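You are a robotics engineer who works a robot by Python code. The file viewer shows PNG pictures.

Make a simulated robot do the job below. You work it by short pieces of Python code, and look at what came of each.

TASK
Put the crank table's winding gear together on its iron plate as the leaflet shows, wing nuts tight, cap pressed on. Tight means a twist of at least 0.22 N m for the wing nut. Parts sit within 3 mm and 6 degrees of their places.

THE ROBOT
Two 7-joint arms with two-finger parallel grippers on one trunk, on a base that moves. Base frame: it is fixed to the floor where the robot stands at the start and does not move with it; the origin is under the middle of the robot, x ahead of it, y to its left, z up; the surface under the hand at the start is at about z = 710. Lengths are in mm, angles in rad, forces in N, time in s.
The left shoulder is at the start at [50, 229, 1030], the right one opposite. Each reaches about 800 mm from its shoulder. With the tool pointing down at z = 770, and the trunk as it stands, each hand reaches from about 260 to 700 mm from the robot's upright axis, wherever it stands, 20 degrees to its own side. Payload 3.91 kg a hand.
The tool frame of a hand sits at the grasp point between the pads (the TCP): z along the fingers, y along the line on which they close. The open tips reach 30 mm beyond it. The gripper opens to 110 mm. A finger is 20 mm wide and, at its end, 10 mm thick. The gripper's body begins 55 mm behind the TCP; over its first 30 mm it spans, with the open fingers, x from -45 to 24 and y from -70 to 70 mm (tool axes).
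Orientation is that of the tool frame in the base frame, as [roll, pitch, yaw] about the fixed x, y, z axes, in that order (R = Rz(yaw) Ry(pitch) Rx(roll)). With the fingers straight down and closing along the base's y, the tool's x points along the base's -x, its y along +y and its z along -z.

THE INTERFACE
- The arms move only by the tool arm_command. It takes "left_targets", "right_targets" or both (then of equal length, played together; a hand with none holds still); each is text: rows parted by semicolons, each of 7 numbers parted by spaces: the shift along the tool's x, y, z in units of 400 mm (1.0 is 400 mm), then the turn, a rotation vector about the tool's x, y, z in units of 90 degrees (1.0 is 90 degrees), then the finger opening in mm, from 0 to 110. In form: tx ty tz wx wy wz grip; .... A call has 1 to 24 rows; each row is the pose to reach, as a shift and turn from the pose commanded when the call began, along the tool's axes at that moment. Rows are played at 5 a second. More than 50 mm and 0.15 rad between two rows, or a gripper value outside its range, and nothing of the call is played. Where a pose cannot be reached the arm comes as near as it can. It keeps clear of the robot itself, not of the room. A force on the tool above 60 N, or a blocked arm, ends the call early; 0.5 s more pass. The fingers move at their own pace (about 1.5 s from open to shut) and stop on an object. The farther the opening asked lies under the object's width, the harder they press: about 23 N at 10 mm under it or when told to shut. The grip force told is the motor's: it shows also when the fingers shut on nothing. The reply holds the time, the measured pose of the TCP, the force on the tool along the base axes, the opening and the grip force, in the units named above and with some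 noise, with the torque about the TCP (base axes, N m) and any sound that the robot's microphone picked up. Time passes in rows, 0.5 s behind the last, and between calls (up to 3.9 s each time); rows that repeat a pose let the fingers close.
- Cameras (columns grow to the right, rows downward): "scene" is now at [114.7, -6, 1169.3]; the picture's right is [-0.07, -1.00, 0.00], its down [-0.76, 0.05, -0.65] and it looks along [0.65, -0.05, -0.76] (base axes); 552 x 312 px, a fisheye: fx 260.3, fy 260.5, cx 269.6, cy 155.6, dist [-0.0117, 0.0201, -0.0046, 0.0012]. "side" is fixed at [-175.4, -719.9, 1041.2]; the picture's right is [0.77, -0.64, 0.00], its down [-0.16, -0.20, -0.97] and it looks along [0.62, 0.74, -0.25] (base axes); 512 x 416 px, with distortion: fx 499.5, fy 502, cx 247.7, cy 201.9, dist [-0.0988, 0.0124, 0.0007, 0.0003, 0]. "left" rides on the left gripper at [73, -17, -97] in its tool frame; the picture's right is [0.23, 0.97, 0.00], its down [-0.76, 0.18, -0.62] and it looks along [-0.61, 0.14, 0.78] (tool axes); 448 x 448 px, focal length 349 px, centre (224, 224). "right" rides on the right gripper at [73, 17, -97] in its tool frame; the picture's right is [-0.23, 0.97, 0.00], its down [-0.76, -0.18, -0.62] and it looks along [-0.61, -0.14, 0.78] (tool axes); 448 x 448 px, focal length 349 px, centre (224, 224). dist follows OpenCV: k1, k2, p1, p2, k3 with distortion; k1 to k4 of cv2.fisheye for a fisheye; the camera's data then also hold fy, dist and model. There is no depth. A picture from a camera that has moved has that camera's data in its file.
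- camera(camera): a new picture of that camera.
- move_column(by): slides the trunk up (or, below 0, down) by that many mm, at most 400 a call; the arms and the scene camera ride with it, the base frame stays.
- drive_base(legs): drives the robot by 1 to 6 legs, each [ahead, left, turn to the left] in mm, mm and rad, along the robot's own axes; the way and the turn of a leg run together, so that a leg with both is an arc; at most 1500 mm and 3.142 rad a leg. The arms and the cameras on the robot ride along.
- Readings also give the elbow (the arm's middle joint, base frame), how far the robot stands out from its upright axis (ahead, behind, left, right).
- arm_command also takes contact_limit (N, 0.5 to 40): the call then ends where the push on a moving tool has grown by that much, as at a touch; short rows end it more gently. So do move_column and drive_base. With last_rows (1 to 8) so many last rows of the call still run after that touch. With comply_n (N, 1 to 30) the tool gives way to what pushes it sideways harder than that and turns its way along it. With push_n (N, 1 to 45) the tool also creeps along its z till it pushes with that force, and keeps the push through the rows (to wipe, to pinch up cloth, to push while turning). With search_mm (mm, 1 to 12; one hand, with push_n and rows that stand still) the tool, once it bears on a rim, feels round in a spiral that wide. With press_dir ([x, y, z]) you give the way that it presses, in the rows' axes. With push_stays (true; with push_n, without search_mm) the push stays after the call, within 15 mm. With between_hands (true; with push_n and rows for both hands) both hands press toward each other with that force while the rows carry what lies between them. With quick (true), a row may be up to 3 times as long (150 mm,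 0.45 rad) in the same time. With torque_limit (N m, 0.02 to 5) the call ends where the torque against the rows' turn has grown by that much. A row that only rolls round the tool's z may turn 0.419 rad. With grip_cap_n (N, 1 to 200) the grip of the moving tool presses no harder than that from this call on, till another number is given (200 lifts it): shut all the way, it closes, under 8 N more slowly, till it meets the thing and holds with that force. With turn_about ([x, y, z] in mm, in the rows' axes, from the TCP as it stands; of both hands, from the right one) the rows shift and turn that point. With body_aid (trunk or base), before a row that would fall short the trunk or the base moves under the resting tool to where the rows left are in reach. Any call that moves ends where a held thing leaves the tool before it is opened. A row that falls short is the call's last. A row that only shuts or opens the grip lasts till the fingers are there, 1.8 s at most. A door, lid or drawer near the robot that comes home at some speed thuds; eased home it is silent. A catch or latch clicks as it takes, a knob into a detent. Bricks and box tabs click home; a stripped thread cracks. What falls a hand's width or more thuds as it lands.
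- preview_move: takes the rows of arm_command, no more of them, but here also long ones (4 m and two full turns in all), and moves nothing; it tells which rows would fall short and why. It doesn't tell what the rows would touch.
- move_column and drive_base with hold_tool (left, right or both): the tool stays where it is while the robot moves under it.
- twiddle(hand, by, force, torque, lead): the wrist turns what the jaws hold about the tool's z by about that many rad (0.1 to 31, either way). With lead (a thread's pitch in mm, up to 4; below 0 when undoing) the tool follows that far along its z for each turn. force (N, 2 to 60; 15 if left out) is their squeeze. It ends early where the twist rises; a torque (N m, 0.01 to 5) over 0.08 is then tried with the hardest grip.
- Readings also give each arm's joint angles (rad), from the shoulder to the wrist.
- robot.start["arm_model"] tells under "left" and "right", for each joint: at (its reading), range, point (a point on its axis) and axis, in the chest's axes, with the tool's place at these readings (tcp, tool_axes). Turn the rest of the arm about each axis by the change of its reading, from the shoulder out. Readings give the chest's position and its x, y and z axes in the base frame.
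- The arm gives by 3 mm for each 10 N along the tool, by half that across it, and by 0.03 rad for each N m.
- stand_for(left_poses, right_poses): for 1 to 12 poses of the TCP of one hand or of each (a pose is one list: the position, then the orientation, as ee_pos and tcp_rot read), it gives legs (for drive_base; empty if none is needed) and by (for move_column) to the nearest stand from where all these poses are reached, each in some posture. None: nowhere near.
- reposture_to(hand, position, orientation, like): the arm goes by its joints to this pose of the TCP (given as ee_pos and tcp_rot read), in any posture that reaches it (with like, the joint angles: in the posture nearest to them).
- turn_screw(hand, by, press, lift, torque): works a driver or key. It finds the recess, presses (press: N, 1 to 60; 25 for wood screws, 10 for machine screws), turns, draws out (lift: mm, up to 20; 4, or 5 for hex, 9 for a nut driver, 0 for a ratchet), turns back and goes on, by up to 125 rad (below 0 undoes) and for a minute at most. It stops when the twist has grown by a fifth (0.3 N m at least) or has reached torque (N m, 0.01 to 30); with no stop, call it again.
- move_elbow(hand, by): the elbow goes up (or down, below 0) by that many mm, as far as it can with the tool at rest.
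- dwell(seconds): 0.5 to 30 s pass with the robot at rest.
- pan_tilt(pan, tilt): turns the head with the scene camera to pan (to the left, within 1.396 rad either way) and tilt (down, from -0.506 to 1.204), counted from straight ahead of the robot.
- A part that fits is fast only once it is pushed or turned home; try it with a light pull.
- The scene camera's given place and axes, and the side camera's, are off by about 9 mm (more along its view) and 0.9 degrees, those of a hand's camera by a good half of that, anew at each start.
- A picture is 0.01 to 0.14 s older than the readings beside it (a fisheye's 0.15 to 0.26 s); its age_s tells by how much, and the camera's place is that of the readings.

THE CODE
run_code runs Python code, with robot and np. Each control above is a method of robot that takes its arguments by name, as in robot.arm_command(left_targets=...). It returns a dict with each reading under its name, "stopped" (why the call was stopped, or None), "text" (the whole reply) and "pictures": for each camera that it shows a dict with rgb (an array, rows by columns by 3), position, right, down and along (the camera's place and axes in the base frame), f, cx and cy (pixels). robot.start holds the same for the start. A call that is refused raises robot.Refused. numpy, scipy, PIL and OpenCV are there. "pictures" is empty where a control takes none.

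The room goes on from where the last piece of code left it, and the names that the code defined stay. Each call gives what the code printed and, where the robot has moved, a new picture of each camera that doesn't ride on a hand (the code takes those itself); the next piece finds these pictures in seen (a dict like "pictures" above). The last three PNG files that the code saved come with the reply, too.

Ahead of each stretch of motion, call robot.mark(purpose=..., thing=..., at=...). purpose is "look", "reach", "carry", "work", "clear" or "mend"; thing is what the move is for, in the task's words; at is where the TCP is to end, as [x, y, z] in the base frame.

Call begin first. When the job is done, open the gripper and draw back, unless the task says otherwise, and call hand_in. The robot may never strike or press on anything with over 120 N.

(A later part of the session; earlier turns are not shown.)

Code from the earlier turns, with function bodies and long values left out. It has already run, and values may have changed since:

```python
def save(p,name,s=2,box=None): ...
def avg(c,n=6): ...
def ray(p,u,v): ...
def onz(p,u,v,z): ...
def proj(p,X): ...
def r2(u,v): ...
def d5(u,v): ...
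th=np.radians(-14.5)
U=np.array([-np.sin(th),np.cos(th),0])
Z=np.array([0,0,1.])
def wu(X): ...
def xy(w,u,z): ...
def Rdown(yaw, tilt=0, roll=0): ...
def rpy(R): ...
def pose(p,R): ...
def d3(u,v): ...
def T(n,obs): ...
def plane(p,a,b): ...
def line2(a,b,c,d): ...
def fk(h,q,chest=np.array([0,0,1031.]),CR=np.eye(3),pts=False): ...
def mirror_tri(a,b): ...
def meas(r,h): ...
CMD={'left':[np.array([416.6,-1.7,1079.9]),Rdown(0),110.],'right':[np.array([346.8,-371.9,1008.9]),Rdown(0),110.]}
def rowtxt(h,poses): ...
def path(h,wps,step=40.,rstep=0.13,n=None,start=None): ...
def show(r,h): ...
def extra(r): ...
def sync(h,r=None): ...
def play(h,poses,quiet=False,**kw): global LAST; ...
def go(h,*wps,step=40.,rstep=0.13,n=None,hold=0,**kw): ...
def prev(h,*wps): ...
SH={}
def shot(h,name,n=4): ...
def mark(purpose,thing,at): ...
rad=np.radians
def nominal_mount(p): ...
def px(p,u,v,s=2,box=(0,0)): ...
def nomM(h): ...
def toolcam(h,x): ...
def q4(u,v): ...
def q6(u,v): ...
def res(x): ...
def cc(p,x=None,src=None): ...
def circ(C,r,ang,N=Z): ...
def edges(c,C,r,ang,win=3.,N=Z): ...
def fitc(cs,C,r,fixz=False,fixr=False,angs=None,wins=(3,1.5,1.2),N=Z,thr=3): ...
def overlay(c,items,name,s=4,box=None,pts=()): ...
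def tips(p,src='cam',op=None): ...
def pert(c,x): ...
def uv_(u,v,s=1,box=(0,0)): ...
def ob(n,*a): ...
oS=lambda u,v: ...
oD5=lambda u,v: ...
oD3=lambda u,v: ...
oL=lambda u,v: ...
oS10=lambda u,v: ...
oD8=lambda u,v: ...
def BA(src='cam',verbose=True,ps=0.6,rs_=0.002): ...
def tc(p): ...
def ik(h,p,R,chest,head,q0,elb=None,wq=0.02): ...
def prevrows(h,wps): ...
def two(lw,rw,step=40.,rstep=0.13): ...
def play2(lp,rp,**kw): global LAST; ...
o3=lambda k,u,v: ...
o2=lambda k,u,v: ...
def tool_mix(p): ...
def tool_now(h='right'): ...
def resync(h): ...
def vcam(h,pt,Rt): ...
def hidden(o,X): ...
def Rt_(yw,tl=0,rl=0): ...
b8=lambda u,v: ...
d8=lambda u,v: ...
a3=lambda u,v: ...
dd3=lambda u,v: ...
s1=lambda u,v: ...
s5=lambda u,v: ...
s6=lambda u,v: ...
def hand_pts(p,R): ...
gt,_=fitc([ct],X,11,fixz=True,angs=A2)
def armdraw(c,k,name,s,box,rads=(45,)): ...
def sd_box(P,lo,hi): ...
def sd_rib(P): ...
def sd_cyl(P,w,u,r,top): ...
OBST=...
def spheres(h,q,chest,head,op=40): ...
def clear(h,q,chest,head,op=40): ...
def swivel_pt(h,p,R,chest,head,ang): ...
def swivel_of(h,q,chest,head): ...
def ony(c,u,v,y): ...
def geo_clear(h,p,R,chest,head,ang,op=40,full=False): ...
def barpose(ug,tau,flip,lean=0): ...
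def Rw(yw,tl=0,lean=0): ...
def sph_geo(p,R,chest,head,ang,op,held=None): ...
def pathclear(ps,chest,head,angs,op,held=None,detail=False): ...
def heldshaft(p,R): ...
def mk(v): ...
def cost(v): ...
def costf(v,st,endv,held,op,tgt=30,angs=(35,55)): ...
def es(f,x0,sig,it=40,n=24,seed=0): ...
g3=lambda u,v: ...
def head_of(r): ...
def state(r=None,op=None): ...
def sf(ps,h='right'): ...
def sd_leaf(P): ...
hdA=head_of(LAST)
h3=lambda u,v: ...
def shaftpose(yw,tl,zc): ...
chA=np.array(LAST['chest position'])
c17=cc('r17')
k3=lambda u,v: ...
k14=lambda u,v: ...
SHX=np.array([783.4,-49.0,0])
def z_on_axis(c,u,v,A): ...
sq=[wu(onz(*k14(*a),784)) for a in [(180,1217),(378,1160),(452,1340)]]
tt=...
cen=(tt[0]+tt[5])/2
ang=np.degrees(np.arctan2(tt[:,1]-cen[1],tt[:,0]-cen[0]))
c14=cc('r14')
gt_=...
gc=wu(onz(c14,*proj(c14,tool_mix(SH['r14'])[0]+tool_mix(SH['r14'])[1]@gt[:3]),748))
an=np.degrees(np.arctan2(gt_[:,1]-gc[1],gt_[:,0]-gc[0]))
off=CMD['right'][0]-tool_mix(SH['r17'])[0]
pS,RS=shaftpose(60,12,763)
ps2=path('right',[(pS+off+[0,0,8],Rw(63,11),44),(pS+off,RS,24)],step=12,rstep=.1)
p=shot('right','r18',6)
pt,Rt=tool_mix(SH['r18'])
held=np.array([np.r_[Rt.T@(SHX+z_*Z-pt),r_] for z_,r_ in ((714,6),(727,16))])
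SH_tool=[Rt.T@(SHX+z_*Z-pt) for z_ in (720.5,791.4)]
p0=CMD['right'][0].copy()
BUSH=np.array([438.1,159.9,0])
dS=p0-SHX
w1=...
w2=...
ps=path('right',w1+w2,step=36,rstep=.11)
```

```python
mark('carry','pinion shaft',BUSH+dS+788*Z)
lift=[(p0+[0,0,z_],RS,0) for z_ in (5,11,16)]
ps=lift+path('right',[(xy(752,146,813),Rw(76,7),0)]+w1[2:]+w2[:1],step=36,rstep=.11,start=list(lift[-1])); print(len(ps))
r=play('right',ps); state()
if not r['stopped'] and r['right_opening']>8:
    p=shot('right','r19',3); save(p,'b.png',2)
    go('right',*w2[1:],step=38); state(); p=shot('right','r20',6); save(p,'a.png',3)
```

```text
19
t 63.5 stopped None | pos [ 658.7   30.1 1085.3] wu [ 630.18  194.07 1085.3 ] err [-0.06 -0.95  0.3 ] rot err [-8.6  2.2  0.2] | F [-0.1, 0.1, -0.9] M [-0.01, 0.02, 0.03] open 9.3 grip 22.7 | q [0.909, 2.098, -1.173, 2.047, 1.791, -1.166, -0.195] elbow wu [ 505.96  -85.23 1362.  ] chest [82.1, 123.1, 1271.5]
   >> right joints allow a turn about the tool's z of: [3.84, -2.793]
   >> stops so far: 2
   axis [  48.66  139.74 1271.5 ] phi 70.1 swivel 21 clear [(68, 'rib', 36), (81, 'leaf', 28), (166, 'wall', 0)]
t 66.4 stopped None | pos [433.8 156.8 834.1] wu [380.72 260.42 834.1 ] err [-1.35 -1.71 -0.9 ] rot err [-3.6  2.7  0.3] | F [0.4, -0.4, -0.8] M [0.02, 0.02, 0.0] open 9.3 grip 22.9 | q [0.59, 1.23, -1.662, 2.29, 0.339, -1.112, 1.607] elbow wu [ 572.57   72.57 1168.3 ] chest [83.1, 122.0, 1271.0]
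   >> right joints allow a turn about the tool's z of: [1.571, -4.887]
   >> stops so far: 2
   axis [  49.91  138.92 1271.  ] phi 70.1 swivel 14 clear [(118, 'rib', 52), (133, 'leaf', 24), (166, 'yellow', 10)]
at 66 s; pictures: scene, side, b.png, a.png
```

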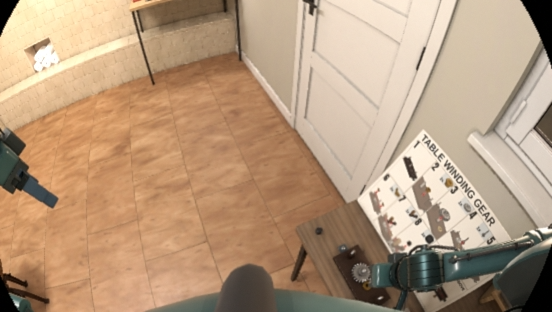

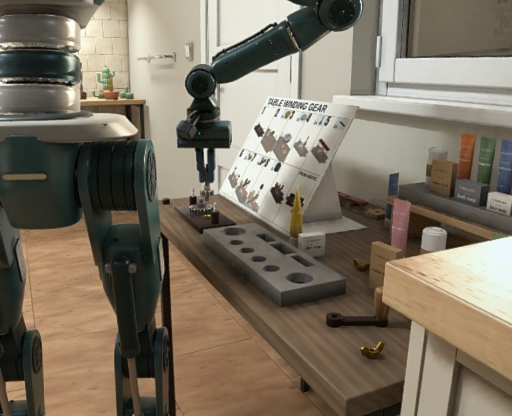

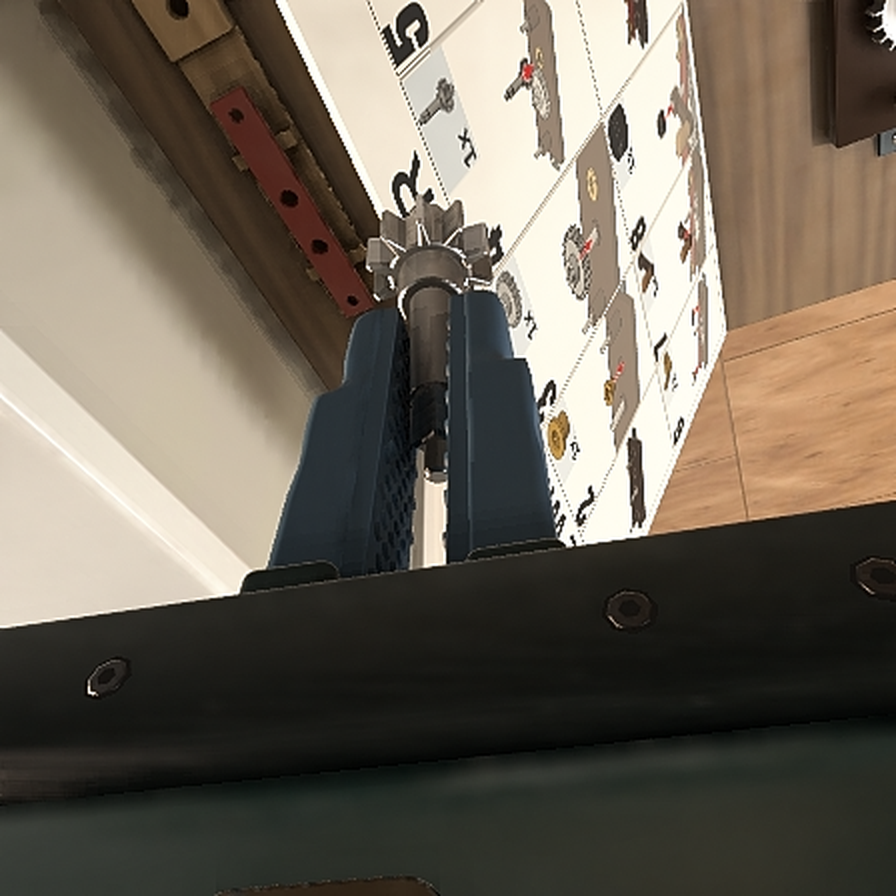

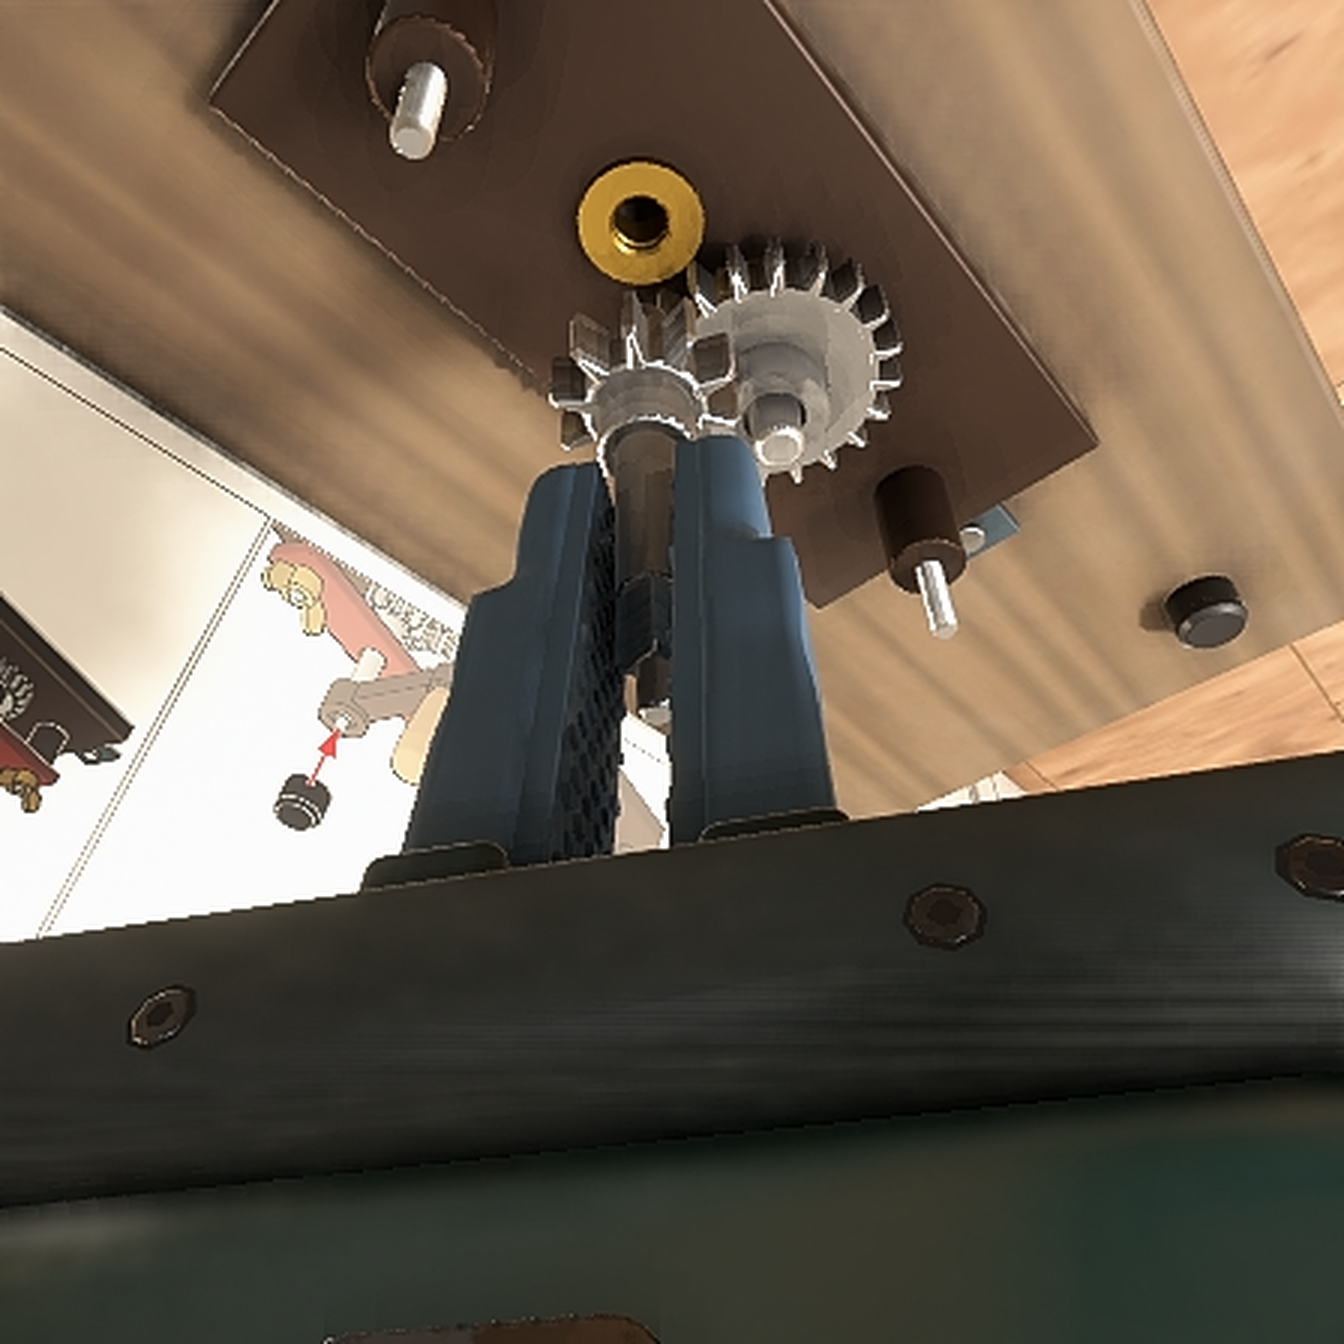

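```python
c20=cc('r20'); pt,Rt=tool_mix(SH['r20']); pt18,Rt18=tool_mix(SH['r18'])
b20,e=fitc([c20],[438,160,725.7],12,fixz=True,wins=(5,2,1.2)); print('bush',b20,e,wu(b20[:3]))
def inhand(z): return pt+Rt@(Rt18.T@(SHX+z*Z-pt18))
print('pin tip',inhand(711),'pinion bottom',inhand(721),'top',inhand(791.4))
it=[np.r_[inhand(733.3),9.3],np.r_[inhand(742.6),8],np.r_[inhand(772.8),5],np.r_[inhand(791.4),2.3]]
a_=rad(19.5+36*np.arange(10))+th; it.append(inhand(733.3)+14.9*np.c_[np.cos(a_),np.sin(a_),0*a_])
G0=b20[:3]+38.3*U; a_=rad(-80.4+360/21*np.arange(21))+th; it.append(np.r_[G0[:2],738]+27*np.c_[np.cos(a_),np.sin(a_),0*a_]); it.append(np.r_[G0[:2],758.5,4])
overlay(c20,it,'a.png',9,(175,45,310,250))
```

```text
bush [436.87 159.73 725.7   12.03] 0.008056689894471569 [382.96 264.02 725.7 ]
pin tip [436.89 159.   762.23] pinion bottom [436.92 159.07 772.23] top [437.11 159.54 842.63]
at 66 s; pictures: a.png
```

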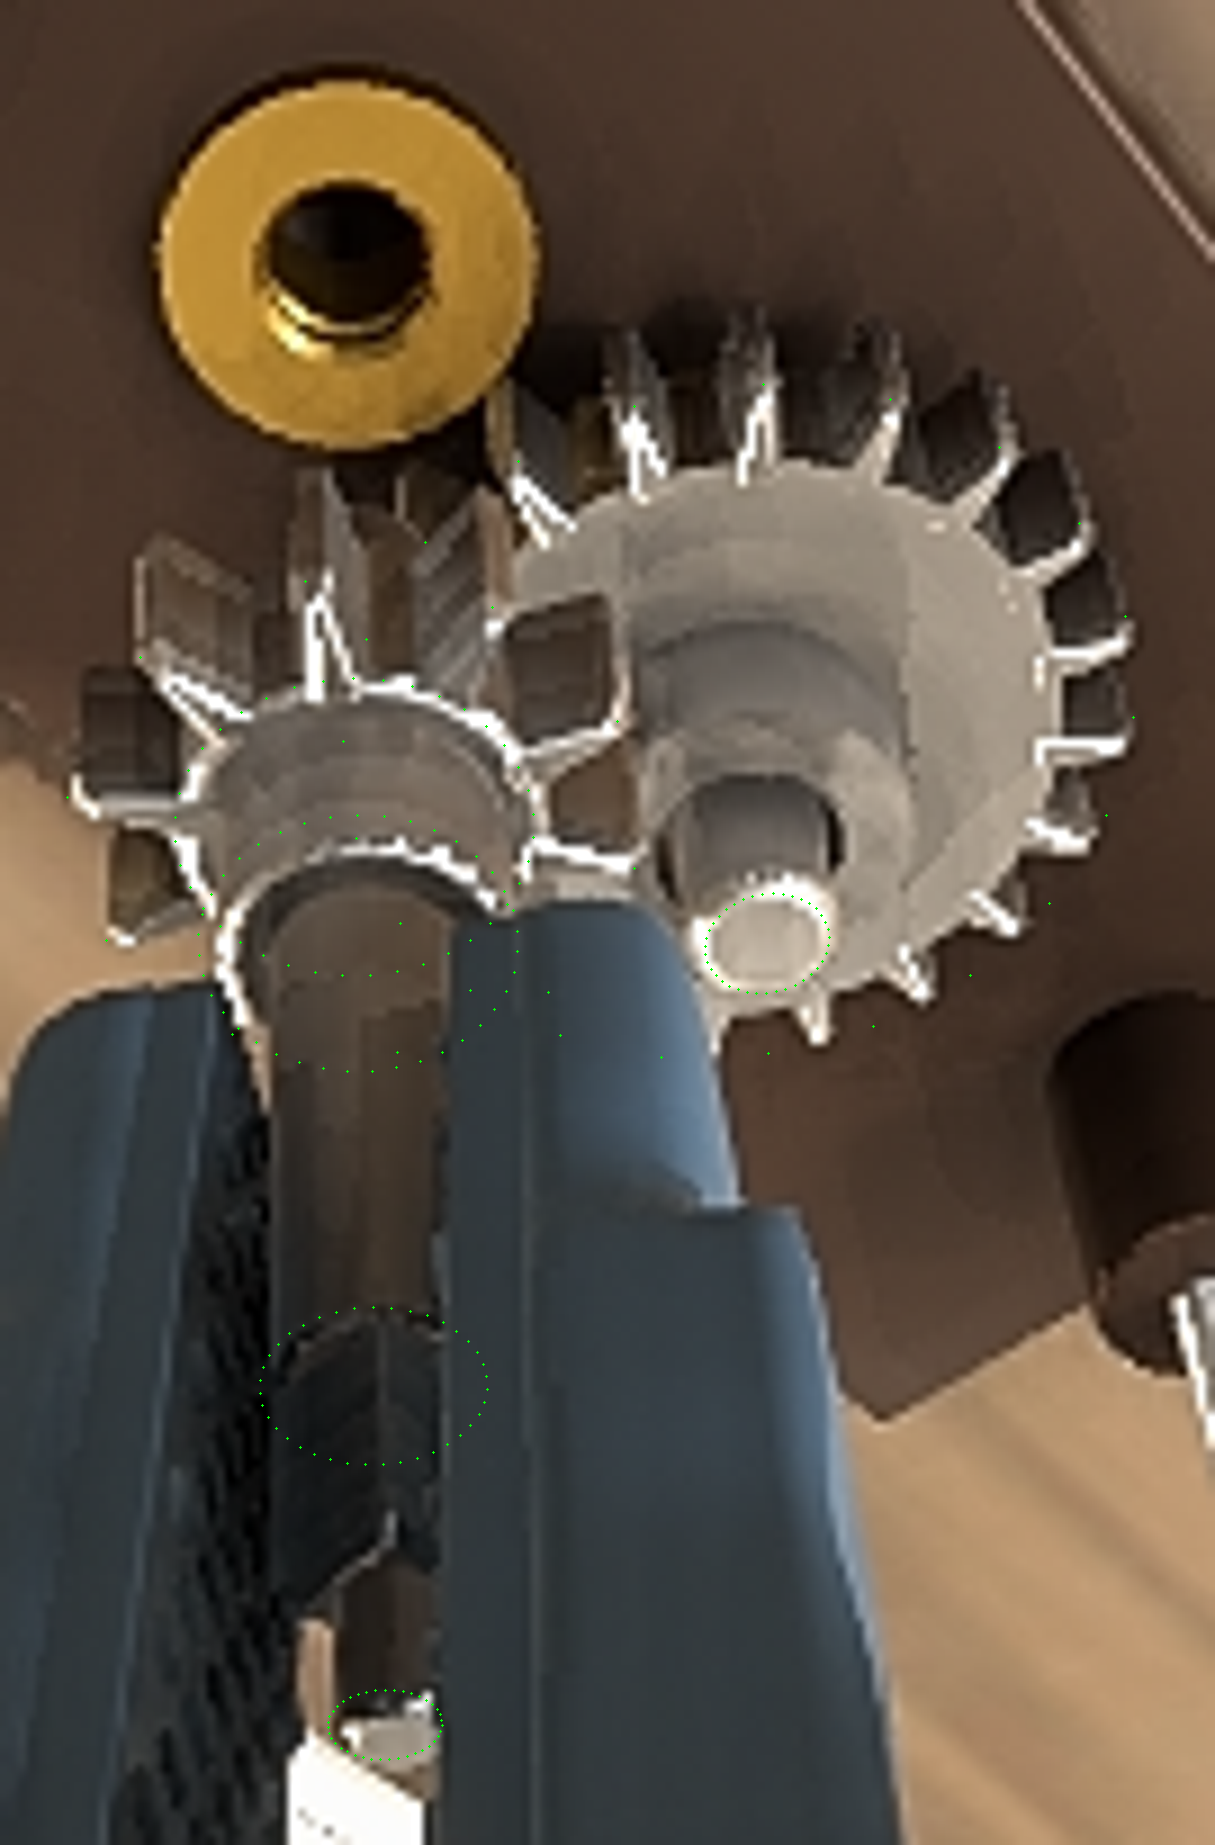

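```python
d=b20[:3]-inhand(711); tg=CMD['right'][0]+[d[0],d[1],0]; print(tg)
go('right',([tg[0],tg[1],807],RS,0),step=14)
r=go('right',([tg[0],tg[1],785],RS,0),step=2.5,contact_limit=6)
p=shot('right','r21',4); save(p,'a.png',3)
```

```text
[435.13 159.24 835.  ]
t 67.6 stopped None | pos [434.4 157.5 806.8] wu [381.13 261.25 806.8 ] err [-0.73 -1.74 -0.2 ] rot err [-3.5  1.3  1.1] | F [-0.1, 0.0, -0.3] M [0.01, 0.01, 0.01] open 9.3 grip 22.9 | q [0.55, 1.178, -1.667, 2.196, 0.298, -1.065, 1.621] elbow wu [ 567.21   78.11 1153.8 ] chest [83.1, 122.1, 1271.0]
   >> right joints allow a turn about the tool's z of: [2.967, -5.061]
   >> stops so far: 2
t 70.5 stopped stopped in row 11 (right hand): the force on the tool changed by as much as was asked; the commanded pose now lies on the row's line, as far along as the tool got | pos [434.8 156.4 787.5] wu [381.79 260.28 787.5 ] err [-0.33 -2.84  2.5 ] rot err [-3.5  1.3  1.1] | F [-0.2, 0.2, 1.2] M [0.03, -0.03, 0.02] open 9.3 grip 23.0 | q [0.522, 1.141, -1.669, 2.129, 0.271, -1.031, 1.634] elbow wu [ 560.85   82.35 1142.4 ] chest [83.0, 122.0, 1271.0]
   >> right joints allow a turn about the tool's z of: [2.967, -5.061]
   >> stops so far: 2
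   >> stopped in row 11 (right hand): the force on the tool changed by as much as was asked; the commanded pose now lies on the row's line, as far along as the tool got
at 70 s; pictures: scene, side, a.png
```

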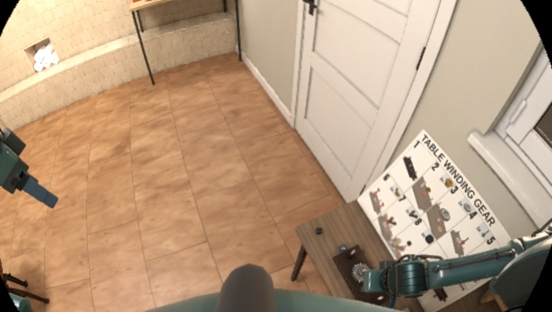

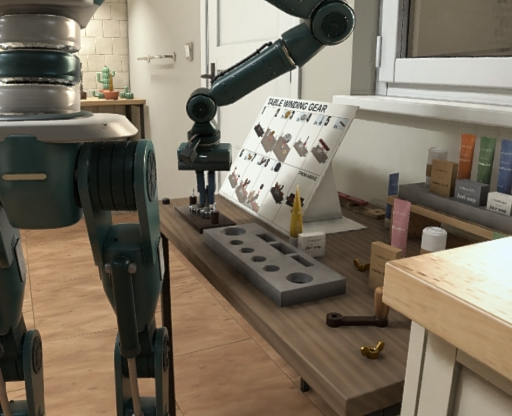

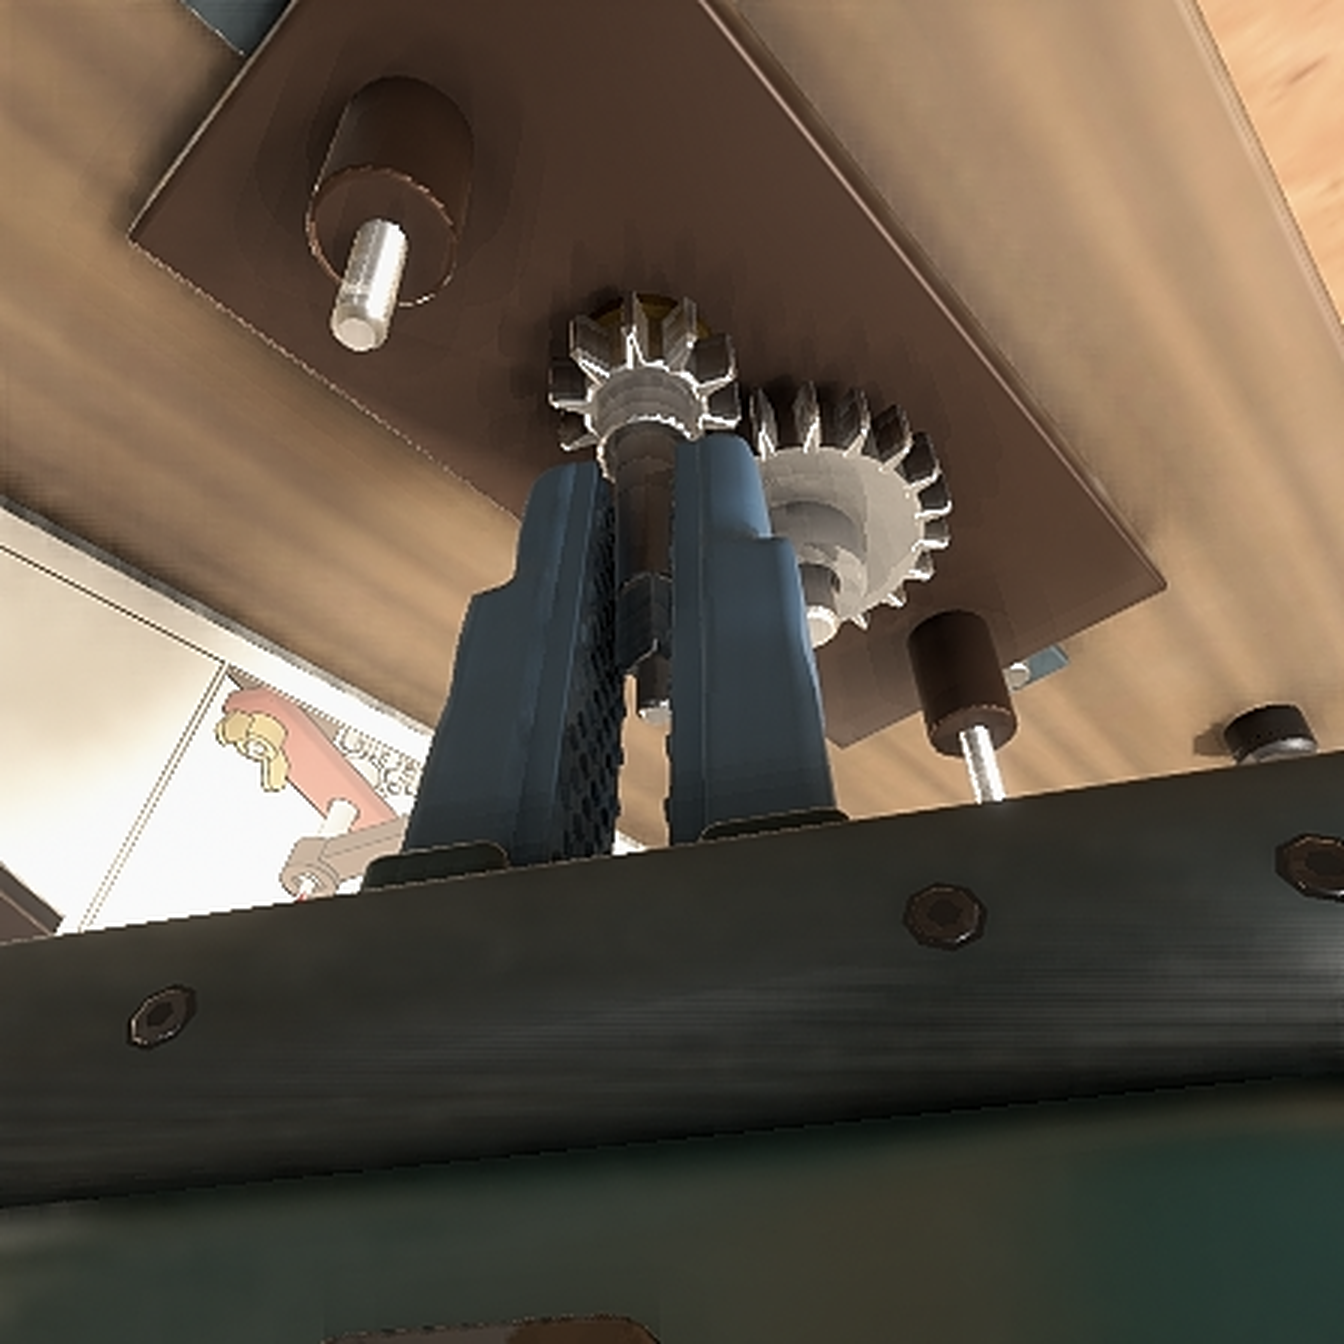

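```python
CMD['right']=[np.array([tg[0],tg[1],788.2]),RS,0]; p0=CMD['right'][0].copy()
def barpose(ug,lean,zt=726.5):
    R=Rw(-89,0,lean); return xy(768.5-(ug-280.7)*0.018,ug,zt)-30*R[:,2],R
wps=[(p0+[0,0,52],RS,30),(xy(440,260,872),Rw(50,9),40),(xy(515,258,945),Rw(25,5),40),(xy(590,260,1030),Rw(-15,2),40),(xy(665,268,1058),Rw(-58),40),(xy(736,276,1035),Rw(-89),40)]
ps=[(p0,RS,26)]+path('right',wps,start=[p0,RS,26],rstep=.14); print(len(ps))
for a,c_ in zip(ps,pathclear(ps,chA,hdA,(10,40),40,None,True)): print(wu(a[0]).round(),c_,round(swivel_pt('right',a[0],a[1],chA,hdA,0)[1]),end=' | ')
print(robot.preview_move(right_targets=rowtxt('right',ps[:24]))['text'])
chB=chA-[0,0,50]
for lean in (2,3,4):
    p,R=barpose(276,lean); print(lean,[geo_clear('right',p,R,chB,hdA,a,40,True) for a in (25,45,60)])
```

```text
23
[381. 263. 788.] (96, 'rib') 330 | [381. 263. 807.] (105, 'rib') 313 | [381. 263. 839.] (121, 'rib') 286 | [409. 262. 859.] (108, 'rib') 279 | [447. 260. 878.] (86, 'rib') 284 | [474. 259. 901.] (77, 'rib') 285 | [497. 258. 925.] (72, 'rib') 288 | [517. 258. 947.] (68, 'rib') 295 | [534. 258. 967.] (66, 'rib') 302 | [549. 258. 987.] (66, 'rib') 309 | [ 563.  259. 1005.] (67, 'rib') 319 | [ 577.  259. 1020.] (60, 'rib') 330 | [ 591.  260. 1030.] (51, 'rib') 343 | [ 605.  261. 1038.] (45, 'leaf') 356 | [ 618.  263. 1045.] (43, 'leaf') 369 | [ 631.  264. 1051.] (45, 'leaf') 382 | [ 645.  266. 1056.] (50, 'leaf') 396 | [ 659.  267. 1058.] (53, 'leaf') 410 | [ 675.  269. 1057.] (51, 'leaf') 426 | [ 693.  271. 1053.] (49, 'leaf') 443 | [ 712.  273. 1047.] (50, 'leaf') 462 | [ 728.  275. 1039.] (54, 'leaf') 478 | [ 736.  276. 1035.] (57, 'leaf') 487 | every row is in reach
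2 [([(12, 'sill'), (15, 'leaf'), (30, 'orange')], 577), ([(12, 'sill'), (23, 'leaf'), (30, 'orange')], 577), ([(12, 'sill'), (26, 'leaf'), (30, 'orange')], 577)]
3 [([(14, 'leaf'), (16, 'sill'), (29, 'orange')], 574), ([(16, 'sill'), (22, 'leaf'), (29, 'orange')], 574), ([(16, 'sill'), (24, 'leaf'), (29, 'orange')], 574)]
4 [([(13, 'leaf'), (20, 'sill'), (29, 'orange')], 571), ([(20, 'leaf'), (20, 'sill'), (29, 'orange')], 571), ([(20, 'sill'), (22, 'leaf'), (29, 'orange')], 571)]
at 70 s; pictures: scene, side
```

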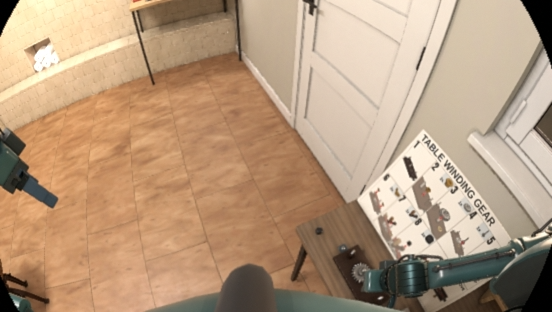

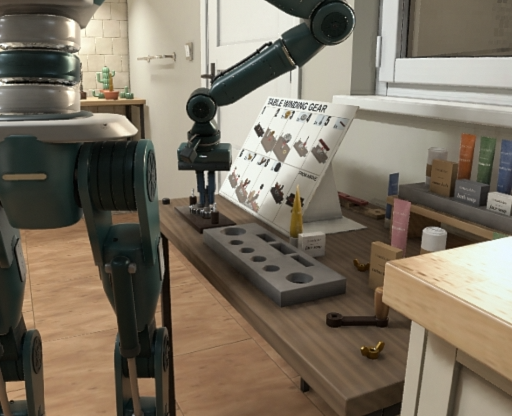

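```python
wps[0]=(p0+[0,0,60],RS,32); wps[1]=(xy(440,260,878),Rw(50,9),40); wps[-1]=(xy(739.5,276,1035),Rw(-89),40)
ps=[(p0,RS,26)]+path('right',wps,start=[p0,RS,26],rstep=.14); print(len(ps))
mark('reach','bridge bar',barpose(276,3)[0])
r=play('right',ps); state()
if not r['stopped']:
    r=robot.move_column(by=-50); LAST=r; CMD['right'][0]=CMD['right'][0]-[0,0,50]; CMD['left'][0]=CMD['left'][0]-[0,0,50]; show(r,'right'); extra(r); state()
    p=shot('right','r22',6); save(p,'a.png',3); save(avg('side'),'b.png',8,(170,170,250,240))
```

```text
24
t 76.2 stopped None | pos [ 785.8   80.1 1032.9] wu [ 740.71  274.3  1032.9 ] err [ 0.75 -1.95 -2.1 ] rot err [-1.6  2.   0.8] | F [-0.2, 0.3, 0.5] M [0.01, -0.02, -0.02] open 39.9 grip 0.1 | q [0.956, 1.56, -1.101, 1.414, 1.588, -1.429, 2.627] elbow wu [ 578.9    24.53 1268.1 ] chest [83.2, 122.2, 1270.4]
   >> right joints allow a turn about the tool's z of: [0.349, -5.585]
   >> stops so far: 2
   axis [  49.95  139.14 1270.4 ] phi 70.1 swivel 6 clear [(53, 'sill', 32), (59, 'leaf', 28), (59, 'wall', 9)]
t 77.4 stopped None | pos [785.4  81.5 984.9] wu [739.98 275.55 984.9 ] err [ 0.35 -0.55 -0.1 ] rot err [-0.1 -0.6  0.8] | F [0.0, -0.2, 0.5] M [0.03, 0.03, 0.0] open 39.9 grip 0.0 | q [0.956, 1.562, -1.1, 1.417, 1.588, -1.429, 2.627] elbow wu [ 578.95   24.33 1216.3 ] chest [82.9, 122.4, 1221.4]
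   >> stops so far: 2
   axis [  49.61  139.26 1221.4 ] phi 70.1 swivel 6 clear [(45, 'sill', 32), (47, 'leaf', 28), (60, 'wall', 9)]
at 77 s; pictures: scene, side, a.png, b.png
```

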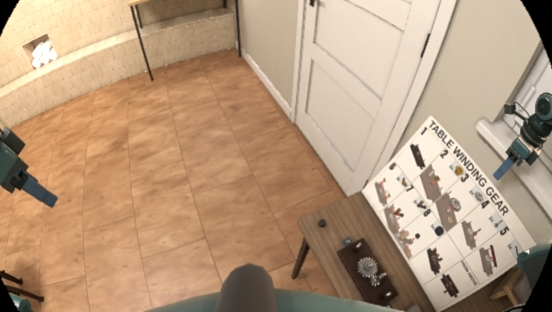

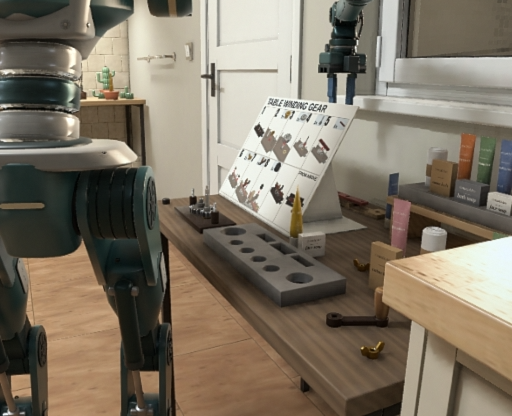

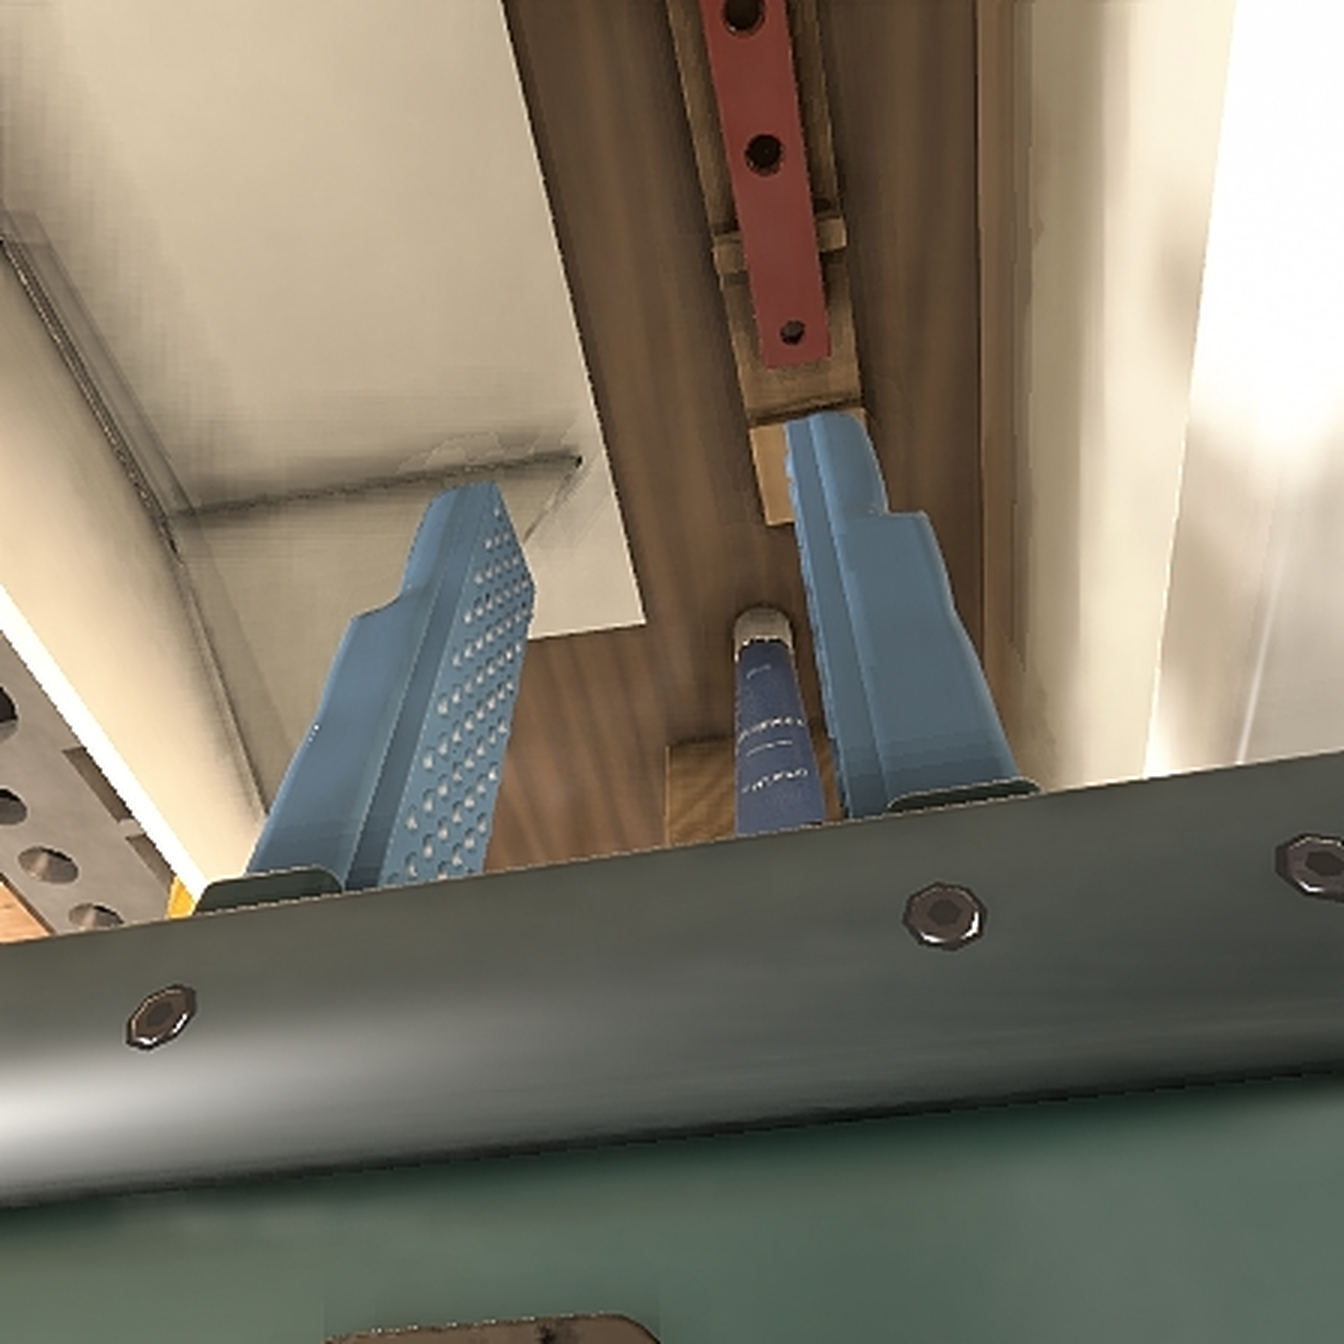

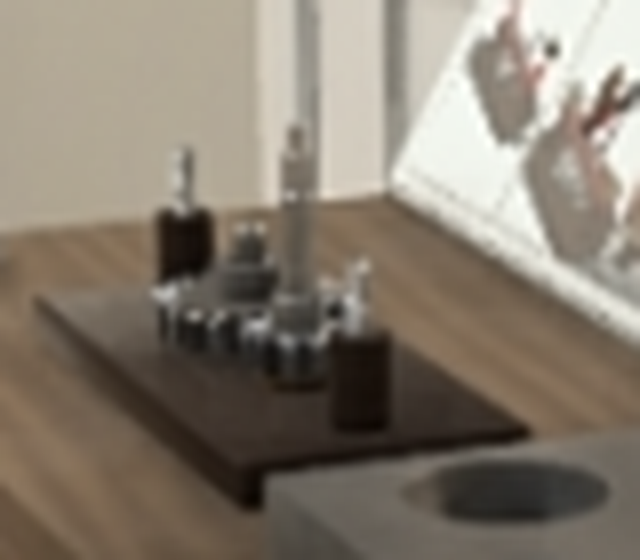

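```python
c22=cc('r22'); m3=lambda u,v:(c22,*uv_(u,v,3))
B1=T('h1',[m3(792,331),k3(594,661),h3(618,366),b8(756,524)]);B2=T('h2',[m3(764,153),k3(657,831),h3(659,506),b8(968,648)]);B3=T('h3',[m3(743,13),h3(683,586),b8(1088,720)])
print('sill low',wu(onz(*m3(1238,0),946)),wu(onz(*m3(1144,775),946)),'top',wu(onz(*m3(1243,762),977)),wu(onz(*m3(1275,590),977)))
print('leaf top back',wu(onz(*m3(0,585),972)),wu(onz(*m3(205,878),972)))
mark('reach','bridge bar',barpose(276,3)[0])
r=robot.move_elbow(hand='right',by=105); LAST=r; show(r,'right'); extra(r); state()
```

```text
h1 [797.68   9.49 729.9 ] wu [769.89 208.91 729.9 ] [0.4, 0.9, 1.9, 0.6]
h2 [810.9   66.22 729.86] wu [768.49 267.15 729.86] [0.2, 0.8, 1.7, 0.8]
h3 [819.88 103.49 729.43] wu [767.85 305.47 729.43] [0.1, 0.9, 0.8]
sill low [817.89 322.54 946.  ] [816.89 197.39 946.  ] top [817.95 230.93 977.  ] [817.87 261.55 977.  ]
leaf top back [654.43 291.14 972.  ] [652.97 230.53 972.  ]
t 77.9 stopped None | pos [785.1  80.9 984. ] wu [739.84 274.9  984.  ] err [ 0.05 -1.15 -1.  ] rot err [-1.6  2.   0.8] | F [0.0, -0.4, -0.6] M [0.01, -0.01, -0.01] open 39.9 grip 0.0 | q [0.955, 1.56, -1.101, 1.415, 1.588, -1.428, 2.625] elbow wu [ 581.94   25.93 1216.  ] chest [83.0, 122.5, 1221.4]
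   >> right hand out of reach, approached as far as the arm can: row 1
   >> stops so far: 2
   axis [  49.68  139.38 1221.4 ] phi 70.1 swivel 6 clear [(45, 'sill', 32), (47, 'leaf', 28), (60, 'wall', 9)]
at 78 s; pictures: scene, side
```

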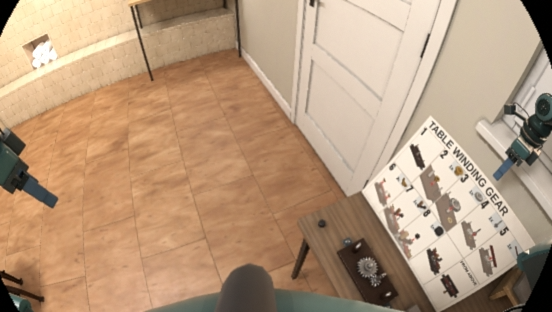

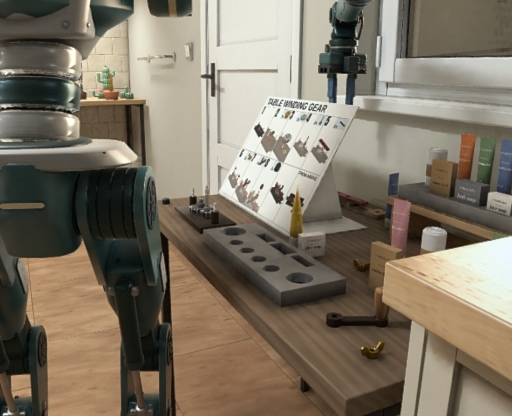

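```python
la=np.array([496,712.]);lb=np.array([647,974.]);ll=np.linalg.norm(lb-la);le=(lb-la)/ll;ln=np.array([le[1],-le[0]])
def sd_leaf(P):
    q=np.stack([P[...,0]-0.024*(P[...,1]-87),P[...,2]],-1)-la; return sd_box(np.stack([q@le,P[...,1],q@ln],-1),[0,84,-2],[ll,510,5])
OBST['leaf']=sd_leaf; chB=np.array(LAST['chest position'])
wps=[(xy(737,276,930),Rw(-89),40),(xy(737,276,855),Rw(-89),42),(xy(750,276,815),Rw(-89,0,2),44)]
ps=path('right',wps,step=24); print(pathclear(ps,chB,hdA,(-5,10,30),44,None,True))
for a in (0,10,20,30,45): print(a,geo_clear('right',*barpose(276,3),chB,hdA,a,40,True))
if 'every row' in prev('right',*wps)['text']:
    play('right',ps); state(); p=shot('right','r23',6); save(p,'a.png',3)
```

```text
[(43, 'sill'), (41, 'sill'), (25, 'sill'), (19, 'sill'), (19, 'sill'), (19, 'sill'), (19, 'sill'), (22, 'sill'), (27, 'sill')]
0 ([(1, 'leaf'), (16, 'sill'), (29, 'orange')], 574)
10 ([(8, 'leaf'), (16, 'sill'), (29, 'orange')], 574)
20 ([(15, 'leaf'), (16, 'sill'), (29, 'orange')], 574)
30 ([(16, 'sill'), (19, 'leaf'), (29, 'orange')], 574)
45 ([(16, 'sill'), (24, 'leaf'), (29, 'orange')], 574)
preview: every row is in reach
t 80.2 stopped None | pos [796.7  78.2 814.4] wu [751.74 275.19 814.4 ] err [ 1.48 -1.22 -0.6 ] rot err [-3.   2.1  0.8] | F [0.7, 0.0, -0.4] M [0.02, 0.0, -0.03] open 44.3 grip 0.1 | q [0.803, 1.33, -1.351, 1.131, 1.611, -1.004, 2.552] elbow wu [ 583.85   72.49 1157.2 ] chest [83.0, 122.8, 1220.9]
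   >> right joints allow a turn about the tool's z of: [0.349, -5.411]
   >> stops so far: 2
   axis [  49.61  139.67 1220.9 ] phi 70.1 swivel 22 clear [(28, 'sill', 9), (49, 'leaf', 40), (52, 'wall', 8)]
at 80 s; pictures: scene, side, a.png
```

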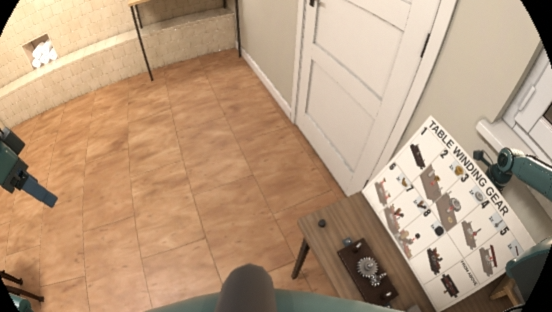

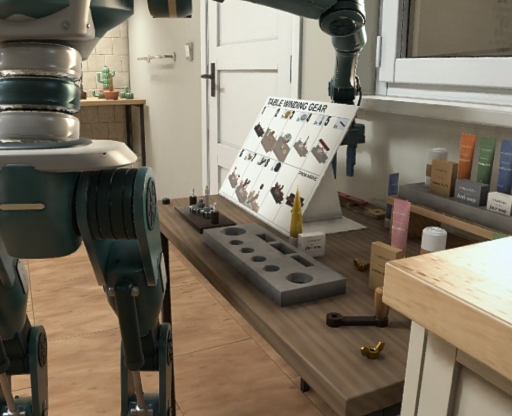

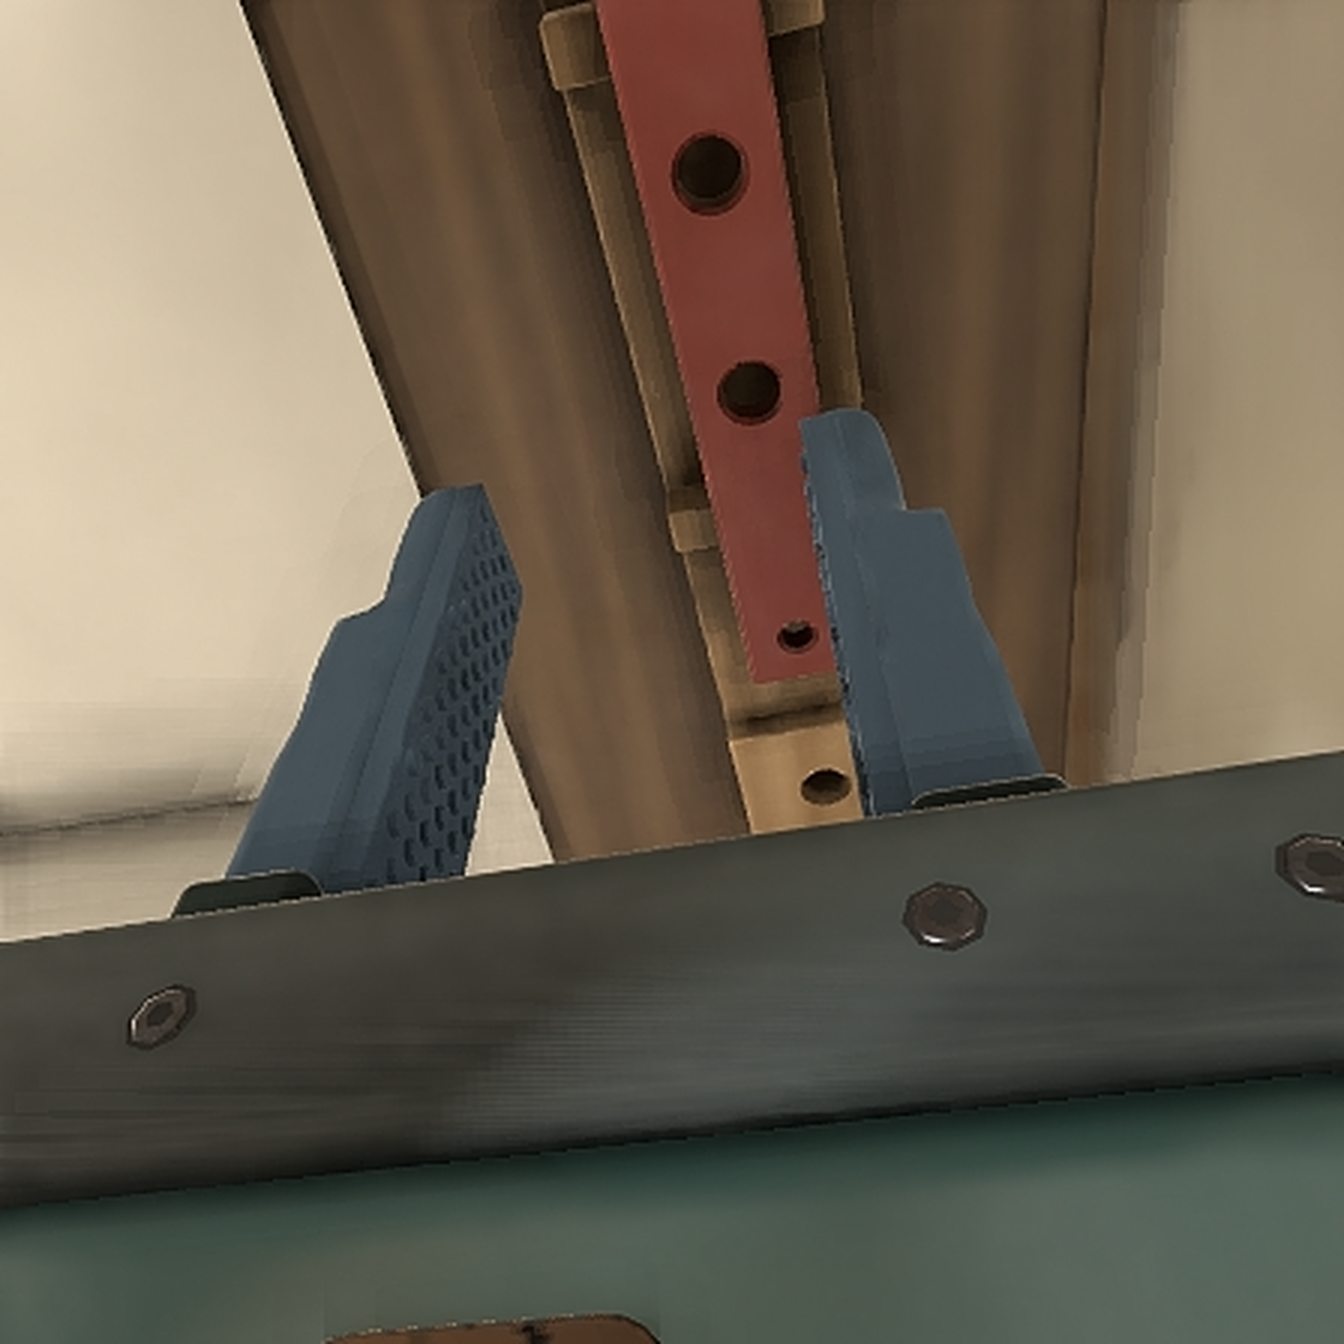

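```python
c23=cc('r23'); c18=cc('r18'); n3=lambda u,v:(c23,*uv_(u,v,3)); j3=lambda u,v:(c18,*uv_(u,v,3))
T('h1',[n3(797,636),k3(594,661),j3(868,593)]);T('h2',[n3(749,392),k3(657,831),j3(1020,718)]); T('h3',[n3(710,173),j3(1103,783),b8(1088,720)])
for z in (729,731):
    Hs=[fitc([c23],onz(*n3(*a),z),r_,fixz=True,wins=(1.5,1,1))[0] for a,r_ in [((797,636),4.3),((749,392),6),((710,173),6)]]
    print(z,[(wu(h_[:3]),round(h_[3],2)) for h_ in Hs],[np.linalg.norm(Hs[i][:3]-Hs[i+1][:3]) for i in (0,1)])
    e1=[wu(onz(*n3(*a),z)) for a in [(596,5),(752,682),(762,5),(818,400)]]; print('   edges',e1)
print('rail',[wu(onz(*n3(*a),724)) for a in [(543,30),(553,88),(668,513),(678,552)]])
save(SH['r23'],'a.png',8,(170,0,300,160))
```

```text
h1 [797.28   8.98 732.46] wu [769.63 208.31 732.46] [1.4, 0.8, 0.7]
h2 [810.59  65.57 731.93] wu [768.35 266.44 731.93] [1.1, 0.7, 0.6]
h3 [819.43 103.6  731.16] wu [767.39 305.47 731.16] [1.7, 1.5, 1.1]
729 [(array([770.94, 205.79, 729.  ]), np.float64(3.62)), (array([769.48, 264.48, 729.  ]), np.float64(6.33)), (array([768.73, 303.97, 729.  ]), np.float64(6.3))] [np.float64(58.71086820444355), np.float64(39.49134317339606)]
   edges [array([756.26, 331.43, 729.  ]), array([759.05, 194.23, 729.  ]), array([781.08, 326.28, 729.  ]), array([782.13, 260.52, 729.  ])]
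731 [(array([770.91, 207.33, 731.  ]), np.float64(3.58)), (array([769.56, 265.37, 731.  ]), np.float64(6.32)), (array([768.72, 304.46, 731.  ]), np.float64(6.23))] [np.float64(58.05022413745846), np.float64(39.095087655377846)]
   edges [array([756.37, 331.63, 731.  ]), array([759.14, 195.88, 731.  ]), array([780.93, 326.53, 731.  ]), array([781.97, 261.47, 731.  ])]
rail [array([746.94, 329.38, 724.  ]), array([746.29, 321.21, 724.  ]), array([748.56, 239.6 , 724.  ]), array([748.73, 229.68, 724.  ])]
at 80 s; pictures: a.png
```

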